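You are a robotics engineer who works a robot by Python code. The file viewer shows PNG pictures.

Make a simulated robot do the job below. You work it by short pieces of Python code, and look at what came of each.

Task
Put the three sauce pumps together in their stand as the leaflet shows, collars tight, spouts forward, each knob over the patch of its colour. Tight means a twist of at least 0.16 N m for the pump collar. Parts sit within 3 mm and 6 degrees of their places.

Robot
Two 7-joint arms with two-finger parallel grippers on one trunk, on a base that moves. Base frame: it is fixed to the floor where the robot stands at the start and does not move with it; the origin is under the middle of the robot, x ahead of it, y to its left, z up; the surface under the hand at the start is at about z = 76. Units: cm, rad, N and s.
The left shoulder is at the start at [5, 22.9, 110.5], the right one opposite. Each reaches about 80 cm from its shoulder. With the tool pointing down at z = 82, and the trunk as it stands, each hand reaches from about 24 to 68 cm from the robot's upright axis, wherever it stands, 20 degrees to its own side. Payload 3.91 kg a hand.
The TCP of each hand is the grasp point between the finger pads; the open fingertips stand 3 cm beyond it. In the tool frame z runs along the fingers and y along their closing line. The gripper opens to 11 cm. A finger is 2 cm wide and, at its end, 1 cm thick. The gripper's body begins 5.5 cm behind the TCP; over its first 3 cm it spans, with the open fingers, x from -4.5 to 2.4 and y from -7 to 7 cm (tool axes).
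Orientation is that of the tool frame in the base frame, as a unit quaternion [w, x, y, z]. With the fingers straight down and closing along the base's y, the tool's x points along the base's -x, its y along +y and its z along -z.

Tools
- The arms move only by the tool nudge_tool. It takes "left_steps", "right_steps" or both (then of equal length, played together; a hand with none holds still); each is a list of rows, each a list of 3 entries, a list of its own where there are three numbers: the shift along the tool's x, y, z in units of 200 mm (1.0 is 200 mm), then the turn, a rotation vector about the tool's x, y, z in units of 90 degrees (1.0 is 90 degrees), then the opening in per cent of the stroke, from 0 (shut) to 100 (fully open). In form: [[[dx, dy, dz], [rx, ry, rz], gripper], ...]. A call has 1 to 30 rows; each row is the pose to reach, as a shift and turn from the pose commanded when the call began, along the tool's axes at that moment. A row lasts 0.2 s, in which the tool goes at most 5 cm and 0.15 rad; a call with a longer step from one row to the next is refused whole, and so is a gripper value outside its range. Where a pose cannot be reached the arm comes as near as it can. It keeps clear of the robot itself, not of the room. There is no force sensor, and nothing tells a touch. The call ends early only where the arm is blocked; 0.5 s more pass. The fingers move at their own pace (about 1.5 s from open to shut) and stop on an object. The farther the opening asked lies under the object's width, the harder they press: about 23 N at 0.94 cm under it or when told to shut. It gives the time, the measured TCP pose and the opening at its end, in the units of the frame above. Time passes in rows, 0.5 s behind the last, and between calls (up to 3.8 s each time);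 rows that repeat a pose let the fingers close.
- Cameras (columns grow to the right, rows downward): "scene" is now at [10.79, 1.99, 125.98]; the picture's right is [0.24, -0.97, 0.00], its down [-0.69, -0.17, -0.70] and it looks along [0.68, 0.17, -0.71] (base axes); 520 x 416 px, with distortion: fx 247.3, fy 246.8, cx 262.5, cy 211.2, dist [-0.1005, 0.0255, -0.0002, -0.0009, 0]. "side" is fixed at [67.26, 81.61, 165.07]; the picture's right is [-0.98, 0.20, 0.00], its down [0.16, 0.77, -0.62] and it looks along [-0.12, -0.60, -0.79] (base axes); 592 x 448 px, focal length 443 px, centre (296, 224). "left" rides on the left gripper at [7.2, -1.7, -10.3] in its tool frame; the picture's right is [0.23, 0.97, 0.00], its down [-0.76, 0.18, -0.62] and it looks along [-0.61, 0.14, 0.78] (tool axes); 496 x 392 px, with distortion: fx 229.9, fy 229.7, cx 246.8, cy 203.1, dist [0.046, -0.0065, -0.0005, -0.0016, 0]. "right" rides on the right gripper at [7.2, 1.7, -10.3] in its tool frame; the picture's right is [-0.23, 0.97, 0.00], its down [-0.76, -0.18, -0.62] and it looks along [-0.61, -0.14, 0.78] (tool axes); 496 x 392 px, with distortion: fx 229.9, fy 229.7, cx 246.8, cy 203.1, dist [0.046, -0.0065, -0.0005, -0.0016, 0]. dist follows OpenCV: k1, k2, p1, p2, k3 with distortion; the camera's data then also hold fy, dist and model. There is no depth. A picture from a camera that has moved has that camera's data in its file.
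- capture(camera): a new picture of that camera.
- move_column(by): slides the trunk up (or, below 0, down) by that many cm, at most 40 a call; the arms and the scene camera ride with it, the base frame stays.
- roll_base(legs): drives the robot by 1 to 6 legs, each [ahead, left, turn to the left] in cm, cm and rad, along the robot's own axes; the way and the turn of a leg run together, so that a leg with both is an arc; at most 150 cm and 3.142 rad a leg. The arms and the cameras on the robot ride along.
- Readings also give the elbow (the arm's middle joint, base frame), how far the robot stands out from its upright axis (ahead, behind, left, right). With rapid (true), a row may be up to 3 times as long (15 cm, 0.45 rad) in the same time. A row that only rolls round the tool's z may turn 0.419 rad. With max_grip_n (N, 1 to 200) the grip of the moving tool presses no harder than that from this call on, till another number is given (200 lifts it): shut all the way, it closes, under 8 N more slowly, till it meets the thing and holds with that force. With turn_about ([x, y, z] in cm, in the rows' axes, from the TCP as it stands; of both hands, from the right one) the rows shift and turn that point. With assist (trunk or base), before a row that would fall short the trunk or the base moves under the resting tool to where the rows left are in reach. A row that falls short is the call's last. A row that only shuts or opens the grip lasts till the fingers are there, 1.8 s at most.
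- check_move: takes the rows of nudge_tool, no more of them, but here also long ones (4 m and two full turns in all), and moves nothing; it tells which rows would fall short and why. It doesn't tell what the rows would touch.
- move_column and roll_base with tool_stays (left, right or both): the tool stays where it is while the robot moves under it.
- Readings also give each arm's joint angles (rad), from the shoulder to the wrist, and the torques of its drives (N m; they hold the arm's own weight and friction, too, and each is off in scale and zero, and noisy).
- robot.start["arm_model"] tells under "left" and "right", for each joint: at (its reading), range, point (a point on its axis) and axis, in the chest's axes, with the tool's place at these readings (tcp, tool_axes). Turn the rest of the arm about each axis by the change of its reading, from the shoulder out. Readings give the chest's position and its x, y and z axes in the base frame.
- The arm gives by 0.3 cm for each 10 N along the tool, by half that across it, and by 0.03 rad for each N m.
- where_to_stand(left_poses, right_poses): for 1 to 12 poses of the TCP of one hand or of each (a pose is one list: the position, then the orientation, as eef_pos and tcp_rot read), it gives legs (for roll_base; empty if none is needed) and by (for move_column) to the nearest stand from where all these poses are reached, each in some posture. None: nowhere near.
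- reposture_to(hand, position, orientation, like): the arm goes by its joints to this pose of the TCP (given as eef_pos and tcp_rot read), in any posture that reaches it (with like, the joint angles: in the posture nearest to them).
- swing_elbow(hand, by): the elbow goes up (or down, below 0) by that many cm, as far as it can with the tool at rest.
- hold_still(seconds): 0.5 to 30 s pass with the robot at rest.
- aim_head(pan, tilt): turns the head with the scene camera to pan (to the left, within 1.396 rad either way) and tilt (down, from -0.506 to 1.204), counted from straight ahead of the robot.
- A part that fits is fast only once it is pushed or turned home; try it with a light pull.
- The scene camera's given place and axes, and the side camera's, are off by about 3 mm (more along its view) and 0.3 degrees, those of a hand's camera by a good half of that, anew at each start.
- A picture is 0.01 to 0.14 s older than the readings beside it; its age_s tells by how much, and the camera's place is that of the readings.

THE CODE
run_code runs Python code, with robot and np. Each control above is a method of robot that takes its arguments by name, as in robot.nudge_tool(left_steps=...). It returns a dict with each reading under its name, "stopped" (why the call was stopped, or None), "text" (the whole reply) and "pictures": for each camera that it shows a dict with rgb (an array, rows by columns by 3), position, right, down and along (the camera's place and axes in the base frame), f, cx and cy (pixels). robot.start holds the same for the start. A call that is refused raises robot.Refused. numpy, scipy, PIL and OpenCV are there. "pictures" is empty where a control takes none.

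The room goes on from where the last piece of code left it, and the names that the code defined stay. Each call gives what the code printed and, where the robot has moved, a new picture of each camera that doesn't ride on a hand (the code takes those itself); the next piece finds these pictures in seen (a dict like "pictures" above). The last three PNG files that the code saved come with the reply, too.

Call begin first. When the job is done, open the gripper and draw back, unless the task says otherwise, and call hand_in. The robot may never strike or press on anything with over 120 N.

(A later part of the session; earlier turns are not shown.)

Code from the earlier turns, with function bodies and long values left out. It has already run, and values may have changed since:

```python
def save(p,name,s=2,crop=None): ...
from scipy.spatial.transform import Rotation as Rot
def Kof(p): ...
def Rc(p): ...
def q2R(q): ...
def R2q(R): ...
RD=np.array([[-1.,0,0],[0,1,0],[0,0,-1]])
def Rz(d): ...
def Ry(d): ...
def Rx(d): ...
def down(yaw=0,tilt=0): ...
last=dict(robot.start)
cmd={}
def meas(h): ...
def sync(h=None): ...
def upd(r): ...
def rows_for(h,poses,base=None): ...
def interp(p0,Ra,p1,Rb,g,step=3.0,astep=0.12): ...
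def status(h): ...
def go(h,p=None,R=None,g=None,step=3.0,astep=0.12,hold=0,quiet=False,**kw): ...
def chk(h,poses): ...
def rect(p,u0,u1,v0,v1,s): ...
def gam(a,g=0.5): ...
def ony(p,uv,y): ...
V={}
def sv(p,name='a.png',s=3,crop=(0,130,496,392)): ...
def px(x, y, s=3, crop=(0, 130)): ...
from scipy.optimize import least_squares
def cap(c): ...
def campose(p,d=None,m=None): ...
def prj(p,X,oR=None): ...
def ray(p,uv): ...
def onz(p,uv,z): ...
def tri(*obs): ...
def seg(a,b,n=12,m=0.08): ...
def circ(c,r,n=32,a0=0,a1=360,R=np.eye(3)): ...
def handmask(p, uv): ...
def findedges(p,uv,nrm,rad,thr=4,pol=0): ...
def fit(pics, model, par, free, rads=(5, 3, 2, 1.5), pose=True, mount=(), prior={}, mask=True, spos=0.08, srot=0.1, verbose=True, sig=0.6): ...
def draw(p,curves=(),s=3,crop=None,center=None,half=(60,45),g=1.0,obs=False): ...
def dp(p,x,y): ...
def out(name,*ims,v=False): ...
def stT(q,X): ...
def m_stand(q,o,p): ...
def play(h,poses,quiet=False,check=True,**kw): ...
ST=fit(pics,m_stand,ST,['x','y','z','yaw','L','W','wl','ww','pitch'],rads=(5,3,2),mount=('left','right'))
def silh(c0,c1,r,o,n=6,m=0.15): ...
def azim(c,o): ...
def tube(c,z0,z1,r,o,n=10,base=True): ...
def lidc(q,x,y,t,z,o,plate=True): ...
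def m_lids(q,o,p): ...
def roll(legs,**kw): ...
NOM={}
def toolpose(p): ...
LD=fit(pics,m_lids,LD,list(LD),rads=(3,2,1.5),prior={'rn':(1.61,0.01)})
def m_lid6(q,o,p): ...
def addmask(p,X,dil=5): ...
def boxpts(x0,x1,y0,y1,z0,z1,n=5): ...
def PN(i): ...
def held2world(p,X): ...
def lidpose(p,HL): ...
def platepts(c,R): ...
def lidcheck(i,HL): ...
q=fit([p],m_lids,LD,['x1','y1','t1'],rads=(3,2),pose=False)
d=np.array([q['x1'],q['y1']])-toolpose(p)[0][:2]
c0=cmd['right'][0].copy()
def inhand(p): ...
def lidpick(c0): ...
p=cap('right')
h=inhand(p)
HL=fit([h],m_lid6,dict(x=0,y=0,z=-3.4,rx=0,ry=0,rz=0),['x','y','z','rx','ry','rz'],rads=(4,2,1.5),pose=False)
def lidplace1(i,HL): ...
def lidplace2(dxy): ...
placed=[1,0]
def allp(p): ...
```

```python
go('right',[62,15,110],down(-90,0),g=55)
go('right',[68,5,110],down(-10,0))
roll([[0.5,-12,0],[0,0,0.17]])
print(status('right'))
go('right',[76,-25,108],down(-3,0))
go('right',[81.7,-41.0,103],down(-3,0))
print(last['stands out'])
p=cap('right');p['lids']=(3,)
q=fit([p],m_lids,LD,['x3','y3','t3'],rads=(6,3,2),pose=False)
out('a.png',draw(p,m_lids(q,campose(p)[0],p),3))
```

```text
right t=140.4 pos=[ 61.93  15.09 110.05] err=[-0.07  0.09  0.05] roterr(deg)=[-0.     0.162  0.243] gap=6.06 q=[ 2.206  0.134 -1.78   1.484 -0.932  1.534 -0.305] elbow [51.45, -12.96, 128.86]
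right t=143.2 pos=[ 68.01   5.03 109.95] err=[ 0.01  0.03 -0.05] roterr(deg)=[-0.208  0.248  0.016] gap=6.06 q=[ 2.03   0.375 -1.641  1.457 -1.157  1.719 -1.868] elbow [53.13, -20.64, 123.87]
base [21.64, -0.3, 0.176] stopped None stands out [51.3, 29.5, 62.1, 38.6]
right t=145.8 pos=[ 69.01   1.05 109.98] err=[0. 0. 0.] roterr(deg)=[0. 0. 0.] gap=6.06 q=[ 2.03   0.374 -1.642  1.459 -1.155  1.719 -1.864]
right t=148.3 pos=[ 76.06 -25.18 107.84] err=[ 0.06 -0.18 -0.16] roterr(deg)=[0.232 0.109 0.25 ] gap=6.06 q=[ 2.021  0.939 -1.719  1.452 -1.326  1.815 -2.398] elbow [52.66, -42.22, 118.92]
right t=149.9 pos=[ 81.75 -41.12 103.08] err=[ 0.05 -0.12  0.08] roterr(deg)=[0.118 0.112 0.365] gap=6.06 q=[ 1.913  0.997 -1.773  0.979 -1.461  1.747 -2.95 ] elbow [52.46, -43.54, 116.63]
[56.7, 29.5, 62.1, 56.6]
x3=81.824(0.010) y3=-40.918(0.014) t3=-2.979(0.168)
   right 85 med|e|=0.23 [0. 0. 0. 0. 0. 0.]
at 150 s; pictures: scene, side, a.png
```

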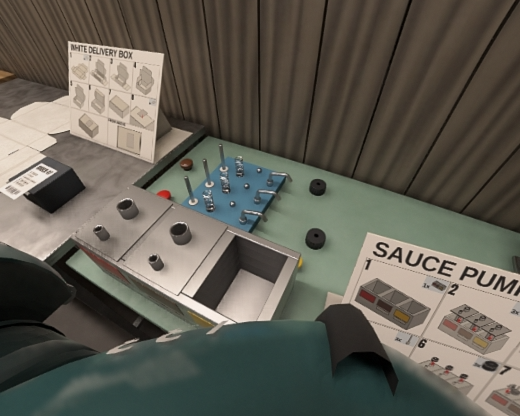

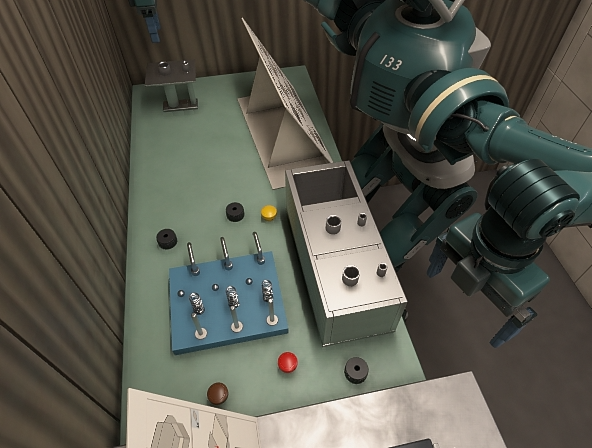

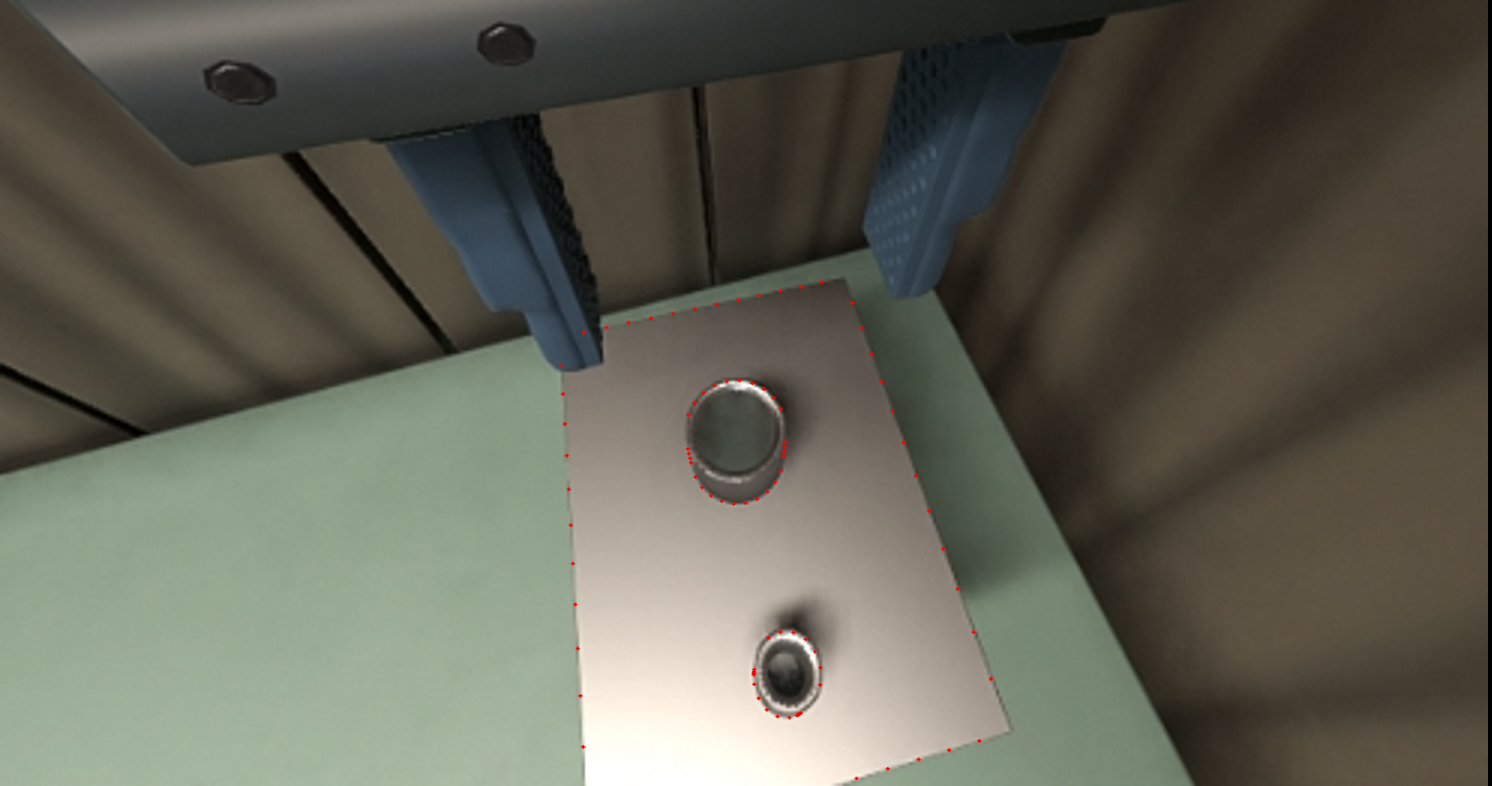

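```python
go('right',[81.8,-40.95,96],down(-13,0),step=1.5,hold=1)
p=cap('right');p['lids']=(3,)
q=fit([p],m_lids,q,['x3','y3','t3'],rads=(3,2),pose=False)
d=np.array([q['x3'],q['y3']])-toolpose(p)[0][:2];print(d)
assert np.abs(d).max()<0.4
c0=cmd['right'][0].copy();c0[:2]+=d
lidpick(c0)
go('right',[77,-20,110],step=2)
go('right',[72,14.5,110],down(-9.5,0),step=2)
p=cap('right');h=inhand(p)
HL=fit([h],m_lid6,dict(x=0,y=0,z=-3.4,rx=0,ry=0,rz=10),['x','y','z','rx','ry','rz'],rads=(4,2,1.5),pose=False)
out('a.png',draw(h,m_lid6(HL,campose(h)[0],h),3))
```

```text
right t=151.3 pos=[ 81.74 -41.13  95.89] err=[-0.06 -0.18 -0.11] roterr(deg)=[ 0.14   0.215 -0.098] gap=6.06 q=[ 1.777  1.038 -1.782  1.052 -1.463  1.597 -2.738] elbow [51.93, -44.38, 114.08]
x3=81.822(0.010) y3=-40.958(0.012) t3=-2.381(0.166)
   right 72 med|e|=0.49 [0. 0. 0. 0. 0. 0.]
[0.085 0.202]
right t=152.7 pos=[ 82.01 -40.93  91.93] err=[ 0.125 -0.182 -0.07 ] roterr(deg)=[ 0.254  0.202 -0.085] gap=6.06 q=[ 1.696  1.04  -1.785  1.058 -1.461  1.513 -2.735] elbow [52.11, -44.43, 112.38]
right t=153.5 pos=[ 82.   -40.92  91.97] err=[ 0.115 -0.172 -0.03 ] roterr(deg)=[ 0.14   0.215 -0.085] gap=3.18 q=[ 1.696  1.04  -1.785  1.059 -1.461  1.513 -2.733] elbow [52.11, -44.43, 112.38]
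right t=157.5 pos=[ 81.97 -40.87 108.91] err=[ 0.085 -0.122 -0.09 ] roterr(deg)=[ 0.127  0.101 -0.085] gap=3.08 q=[ 2.004  0.906 -1.751  0.838 -1.482  1.871 -2.82 ] elbow [53.2, -41.55, 119.05]
right t=160.2 pos=[ 76.95 -20.09 109.94] err=[-0.05 -0.09 -0.06] roterr(deg)=[ 0.127  0.101 -0.085] gap=3.08 q=[ 2.016  0.794 -1.681  1.372 -1.302  1.836 -2.147] elbow [54.84, -38.66, 120.79]
right t=164.3 pos=[ 72.18  14.33 110.06] err=[ 0.18 -0.17  0.06] roterr(deg)=[-0.105  0.124  0.096] gap=3.08 q=[ 1.96  -0.134 -1.618  0.782 -1.223  1.775 -1.866] elbow [57.28, -10.82, 122.29]
x=-0.043(0.019) y=0.064(0.029) z=-3.386(0.045) rx=-1.677(0.381) ry=2.476(0.499) rz=11.889(0.338)
   right 25 med|e|=0.13 [0. 0. 0. 0. 0. 0.]
at 164 s; pictures: scene, side, a.png
```

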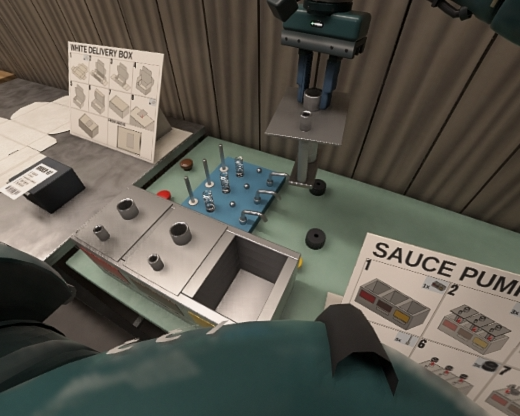

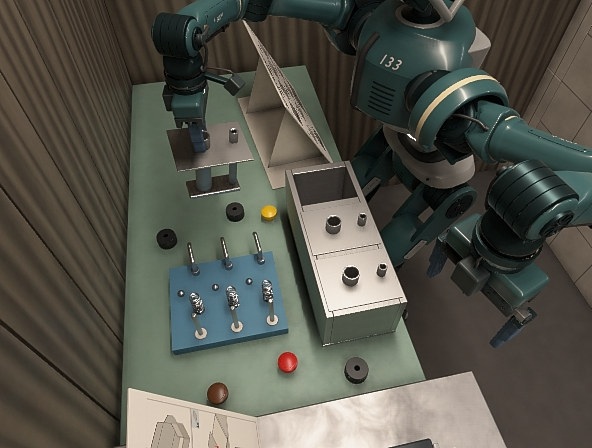

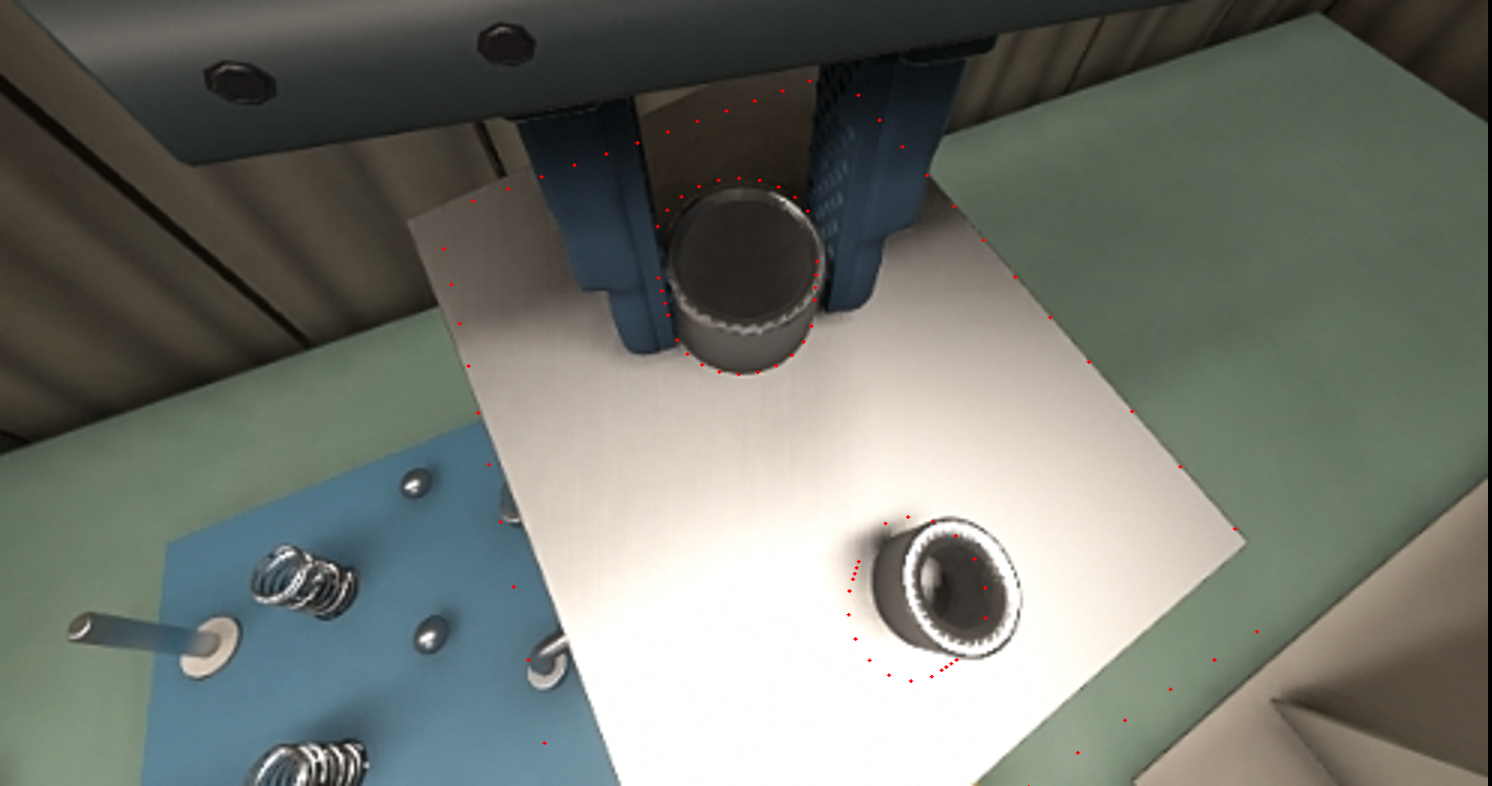

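```python
def ptfit(h,pts,HL):
    keys=['x','y','z','rx','ry','rz']
    def f(x):
        R=Rot.from_rotvec(np.radians(x[3:])).as_matrix()
        return np.concatenate([prj(h,R@np.array(X,float)+x[:3])-uv for X,uv in pts])
    S=least_squares(f,[HL[k] for k in keys]);print(S.x,S.fun)
    return dict(zip(keys,S.x))
w=LD['w']/2
HL=ptfit(h,[([LD['b'],w,0],px(408,221)),([-LD['a'],-w,0],px(1246,541)),([0,0,2.45],px(746,258)),([-LD['do'],0,2.3],px(962,588))],HL)
HL=fit([h],m_lid6,HL,['x','y','z','rx','ry','rz'],rads=(4,2,1.5),pose=False)
out('a.png',draw(h,m_lid6(HL,campose(h)[0],h),3))
```

```text
[ 0.063 -0.036 -3.554 -0.913 -7.629 18.121] [ 0.355 -0.11  -0.225  0.032 -0.719 -0.151  0.516  0.159]
x=0.098(0.009) y=0.016(0.011) z=-3.537(0.024) rx=-0.871(0.279) ry=-6.865(0.262) rz=17.867(0.116)
   right 54 med|e|=0.11 [0. 0. 0. 0. 0. 0.]
at 164 s; pictures: a.png
```

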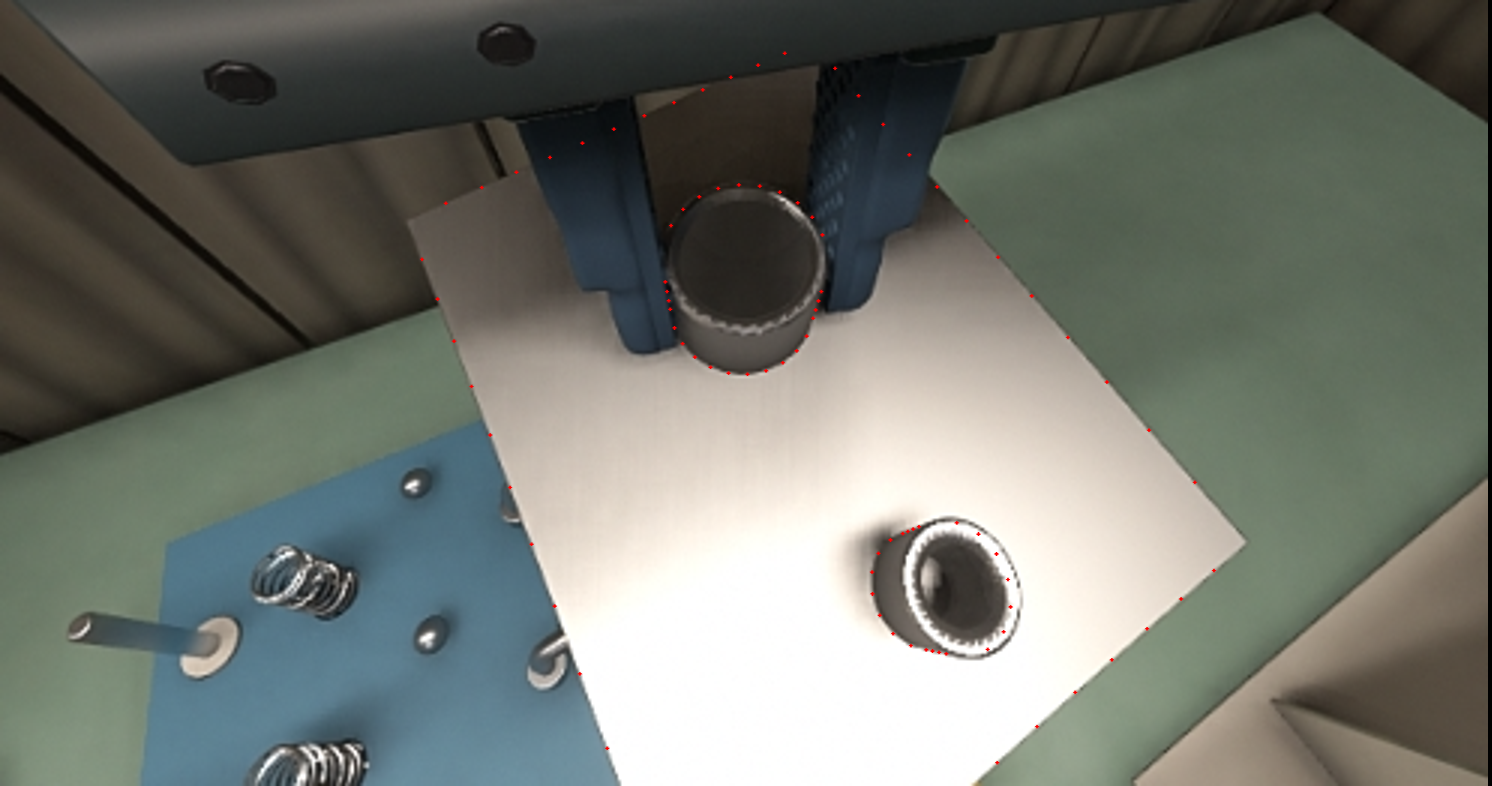

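```python
def toolfor(HL,c,Rl):
    Rh=Rot.from_rotvec(np.radians([HL['rx'],HL['ry'],HL['rz']])).as_matrix()
    A=Rl@Rh.T
    return np.array(c)-A@np.array([HL['x'],HL['y'],HL['z']]),A@RD
def remeasure(HL):
    p=cap('right');h=inhand(p)
    return fit([h],m_lid6,HL,['x','y','z','rx','ry','rz'],rads=(4,2,1.5),pose=False),h
t,R=toolfor(HL,[64,16,106.5],Rz(ST['yaw']));go('right',t,R,step=1.5,astep=0.04,hold=2)
HL,h=remeasure(HL)
t,R=toolfor(HL,PN(-1)+[0,0,16.5],Rz(ST['yaw']));print(t,PN(-1))
chk('right',[(t,R),(t-[0,0,16.2],R)])
out('a.png',draw(h,m_lid6(HL,campose(h)[0],h),3))
```

```text
right t=166.0 pos=[ 64.41  15.65 110.08] err=[ 0.099 -0.249  0.057] roterr(deg)=[-0.111  0.17   0.206] gap=3.08 q=[ 1.979 -0.066 -1.571  1.065 -1.073  1.737 -1.487] elbow [58.03, -12.9, 123.11]
x=0.099(0.009) y=0.009(0.011) z=-3.527(0.025) rx=-0.726(0.273) ry=-6.900(0.264) rz=17.817(0.125)
   right 56 med|e|=0.12 [0. 0. 0. 0. 0. 0.]
[ 48.556  14.435 110.001] [48.242 14.52  89.988]
every row is in reach
at 166 s; pictures: scene, side, a.png
```

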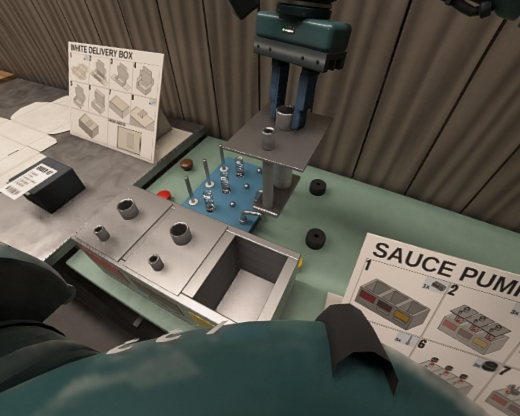

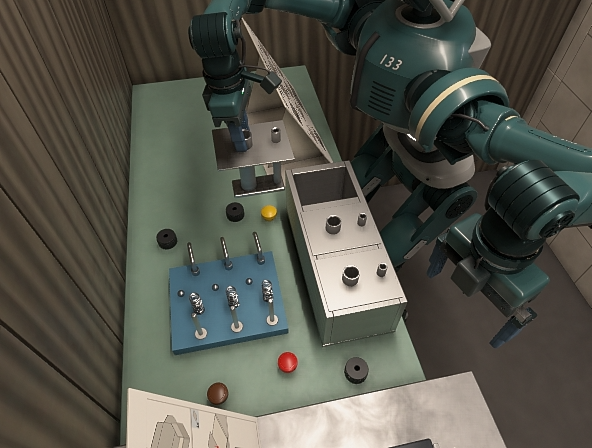

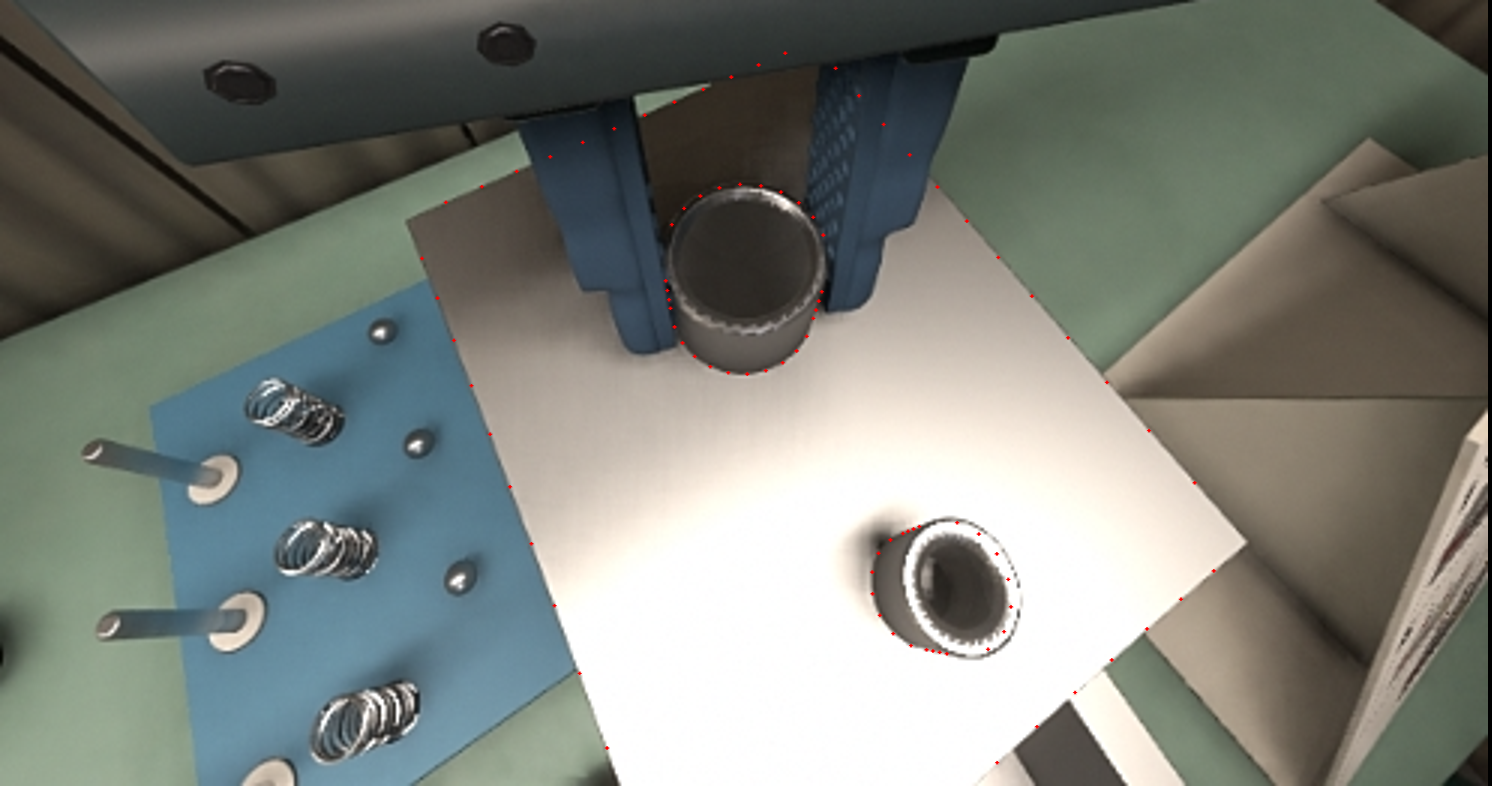

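```python
go('right',t,R,step=1.5)
es=[]
for dz in(6,10,13,14.5):
    go('right',t-[0,0,dz],step=1.5,hold=1,quiet=True)
    p=cap('right');c,Rl=lidpose(p,HL);es.append(c-PN(-1));print(dz,es[-1],np.degrees(Rot.from_matrix(Rl@Rz(-ST['yaw'])).as_rotvec()))
HL,h=remeasure(HL)
p,e,w=lidcheck(-1,HL)
print(status('right'),last['right_elbow'])
out('a.png',draw(p,m_stand(ST,np.zeros(3),None),3,obs=True))
```

```text
right t=168.6 pos=[ 48.69  14.33 110.1 ] err=[ 0.134 -0.105  0.099] roterr(deg)=[0.023 0.116 0.147] gap=3.08 q=[ 2.077  0.007 -1.468  1.634 -0.953  1.573 -0.998] elbow [57.15, -15.53, 126.06]
6 [ 0.042 -0.244 10.622] [0.003 0.088 0.06 ]
10 [-0.04  -0.209  6.573] [-0.007  0.08   0.151]
13 [ 0.007 -0.097  3.484] [0.009 0.176 0.011]
14.5 [-0.097 -0.184  2.053] [0.151 0.093 0.091]
x=0.111(0.008) y=-0.007(0.012) z=-3.565(0.026) rx=-0.506(0.304) ry=-6.506(0.289) rz=17.639(0.116)
   right 58 med|e|=0.16 [0. 0. 0. 0. 0. 0.]

   right 6 med|e|=0.08 [-0.033 -0.    -0.022 -0.01   0.009  0.015]
lid - target [-0.128 -0.203  1.991] rot [ 0.403  0.461 -0.085]  tool true-cmd [-0.124 -0.193  0.03 ]
right t=172.4 pos=[48.6  14.38 95.51] err=[ 0.044 -0.055  0.009] roterr(deg)=[0.03  0.115 0.26 ] gap=3.08 q=[ 1.881 -0.012 -1.717  1.803 -1.194  1.29  -0.934] [59.42, -14.57, 120.38]
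at 172 s; pictures: scene, side, a.png
```

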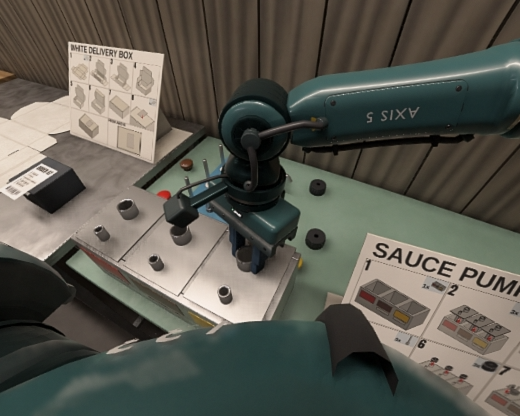

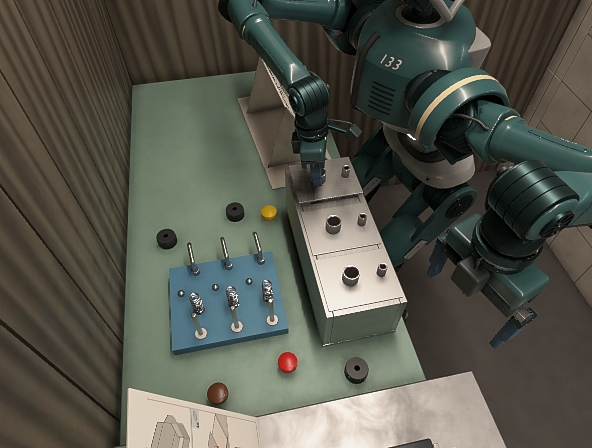

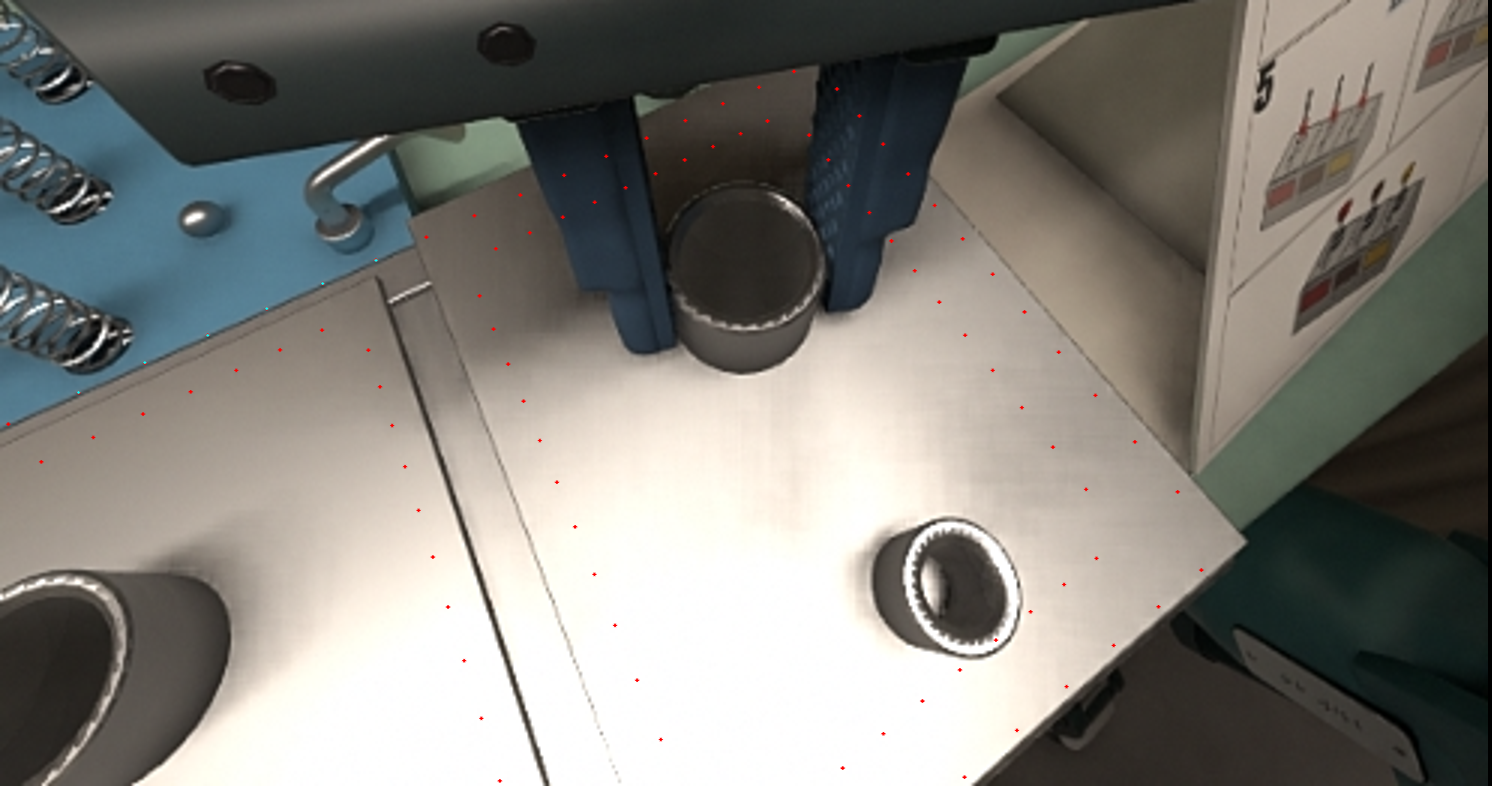

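```python
c0=cmd['right'][0].copy();c0[:2]+=[0.04,0.18]
go('right',[c0[0],c0[1],94.5],step=0.5,hold=1,quiet=True);print('   torques',last['right_joint torques'])
for z in(94.0,93.55):
    go('right',[c0[0],c0[1],z],step=0.2,hold=1);print('   torques',last['right_joint torques'])
go('right',[c0[0],c0[1],93.75],step=0.2,hold=1,quiet=True)
go('right',g=55,quiet=True);go('right',hold=1,quiet=True)
go('right',[c0[0],c0[1],104],step=1.5)
placed=[1,0,-1]
go('right',[48,15,104],down(0,0),g=100,hold=2);V['pa']=cap('right')
go('right',[48,17,106],down(60,0));V['pb']=cap('right')
go('right',[49,14,104],down(-90,0));V['pc']=cap('right')
out('a.png',draw(V['pa'],allp(V['pa']),3),draw(V['pb'],allp(V['pb']),3),v=True)
out('b.png',draw(V['pc'],allp(V['pc']),3))
```

```text
torques [11.64, 1.33, 7.49, -1.81, 0.25, -0.27, -0.04]
right t=174.3 pos=[48.76 14.52 94.08] err=[ 0.164 -0.095  0.08 ] roterr(deg)=[0.023 0.116 0.147] gap=3.08 q=[ 1.857 -0.024 -1.744  1.798 -1.222  1.267 -0.93 ] elbow [59.66, -14.2, 119.4]
   torques [11.71, 1.63, 7.41, -1.83, 0.12, -0.21, -0.1]
right t=175.2 pos=[48.74 14.53 93.84] err=[ 0.144 -0.085  0.29 ] roterr(deg)=[0.486 0.161 0.007] gap=3.08 q=[ 1.85  -0.021 -1.747  1.801 -1.227  1.26  -0.932] elbow [59.9, -14.2, 118.9]
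   torques [10.62, 1.08, 5.81, -1.36, -0.01, -0.35, -0.07]
right t=178.8 pos=[ 48.71  14.5  104.12] err=[ 0.114 -0.115  0.12 ] roterr(deg)=[-0.107  0.02   0.153] gap=6.07 q=[ 2.     0.002 -1.569  1.721 -1.04   1.45  -0.976] elbow [58.36, -14.96, 123.94]
right t=179.9 pos=[ 48.03  15.01 104.05] err=[0.03 0.01 0.05] roterr(deg)=[-0.115  0.     0.229] gap=10.99 q=[ 2.021 -0.052 -1.545  1.742 -1.129  1.499 -1.192] elbow [57.54, -13.63, 124.23]
right t=182.1 pos=[ 48.17  16.71 106.07] err=[ 0.17 -0.29  0.07] roterr(deg)=[-0.     0.     0.001] gap=10.99 q=[ 1.93  -0.122 -1.412  1.63  -1.206  1.655 -2.222] elbow [57.71, -11.09, 121.79]
right t=187.0 pos=[ 49.13  13.9  104.06] err=[ 0.13 -0.1   0.06] roterr(deg)=[-0.     0.162 -0.   ] gap=10.99 q=[ 2.262 -0.03  -1.759  1.759 -0.897  1.288  0.22 ] elbow [53.88, -15.07, 130.24]
at 187 s; pictures: scene, side, a.png, b.png
```

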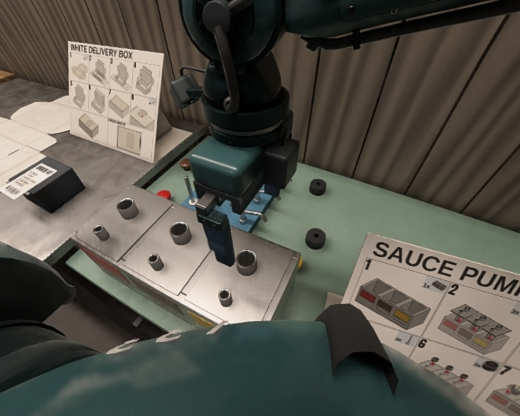

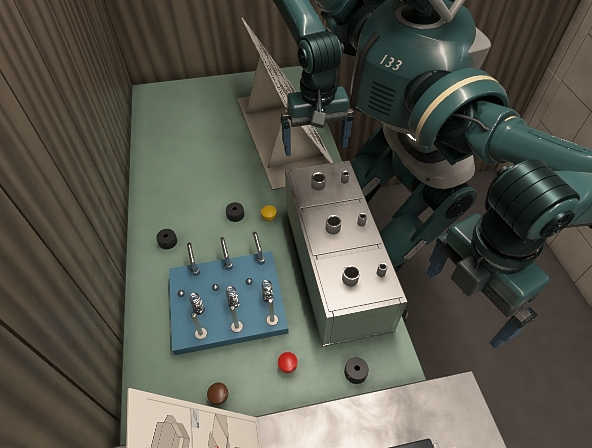

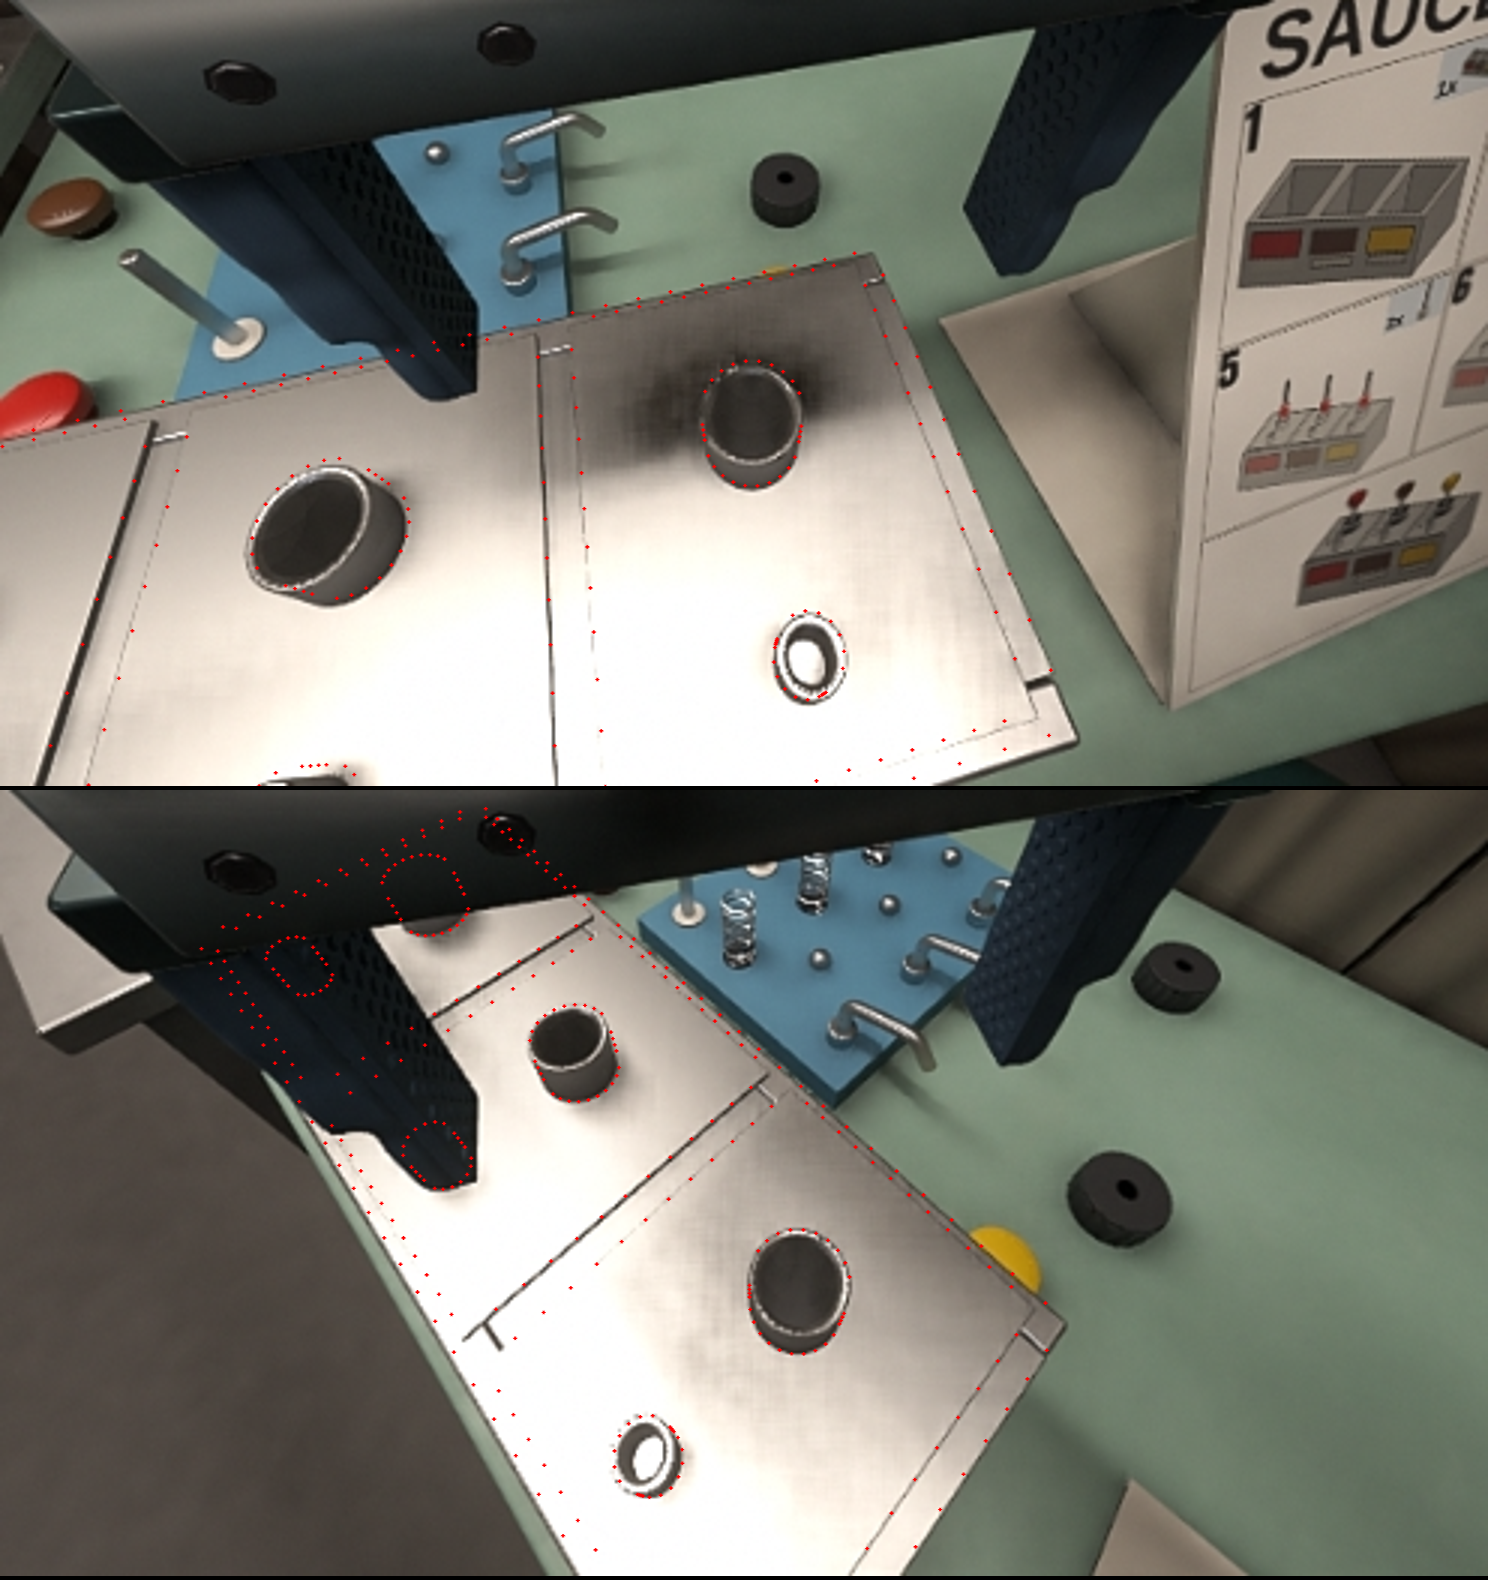

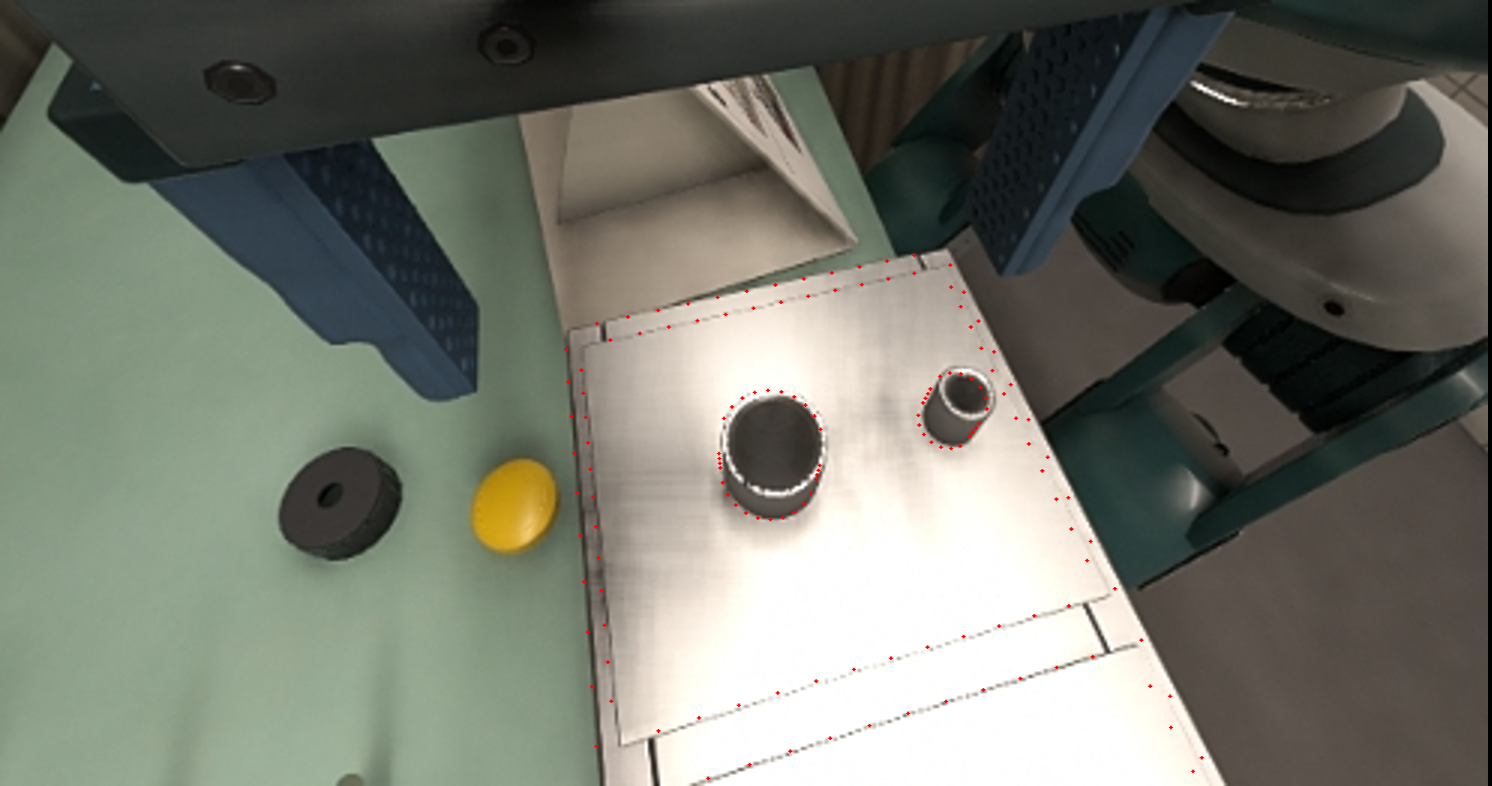

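```python
go('right',[60,8,110],down(-10,0))
def goto(x,y,hd,**kw):
    x0,y0,h0=last['robot x, y, heading'];hd=np.radians(hd)
    d=np.array([[np.cos(h0),np.sin(h0)],[-np.sin(h0),np.cos(h0)]])@[x-x0,y-y0]
    legs=[]
    if np.hypot(*d)>0.6: legs.append([float(d[0]),float(d[1]),0.])
    if abs(hd-h0)>0.02: legs.append([0.,0.,float(hd-h0)])
    if legs: return roll(legs,**kw)
goto(21,27,20)
print(status('right'))
go('right',[66,31,100],down(0,0));V['t1']=cap('right')
go('right',[74,31,98],down(0,0));V['t2']=cap('right')
go('right',[73,30,98],down(-90,0));V['t3']=cap('right')
out('a.png',draw(V['t1'],[],3),draw(V['t2'],[],3),v=True)
out('b.png',draw(V['t3'],[],3))
```

```text
right t=189.8 pos=[ 60.07   7.84 110.09] err=[ 0.07 -0.16  0.09] roterr(deg)=[-0.218  0.134  0.244] gap=10.99 q=[ 2.053  0.213 -1.559  1.587 -1.094  1.677 -1.401] elbow [58.08, -21.58, 125.08]
base [21.37, 26.82, 0.24] stopped stopped in leg 2: the robot was blocked (the scanner: something stands in the base's way); the commanded pose is now the measured one stands out [43.7, 29.5, 62.1, 32.7]
right t=195.1 pos=[ 59.01  38.   110.12] err=[0. 0. 0.] roterr(deg)=[0. 0. 0.] gap=10.99 q=[ 2.053  0.213 -1.559  1.587 -1.094  1.676 -1.396]
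right t=196.6 pos=[65.96 31.   99.91] err=[-0.04  0.   -0.09] roterr(deg)=[-0.     0.344 -0.229] gap=10.99 q=[ 1.855  0.457 -1.672  1.712 -1.311  1.56  -1.653] elbow [61.73, 1.18, 118.48]
right t=197.6 pos=[73.97 30.91 97.87] err=[-0.03 -0.09 -0.13] roterr(deg)=[-0.115  0.344 -0.229] gap=10.99 q=[ 1.798  0.393 -1.716  1.4   -1.351  1.555 -1.904] elbow [62.17, 3.46, 116.96]
right t=200.8 pos=[72.98 30.03 97.88] err=[-0.02  0.03 -0.12] roterr(deg)=[-0.    -0.    -0.324] gap=10.99 q=[ 1.883  0.422 -1.831  1.471 -1.274  1.475 -0.321] elbow [61.42, 2.35, 119.22]
at 201 s; pictures: scene, side, a.png, b.png
```

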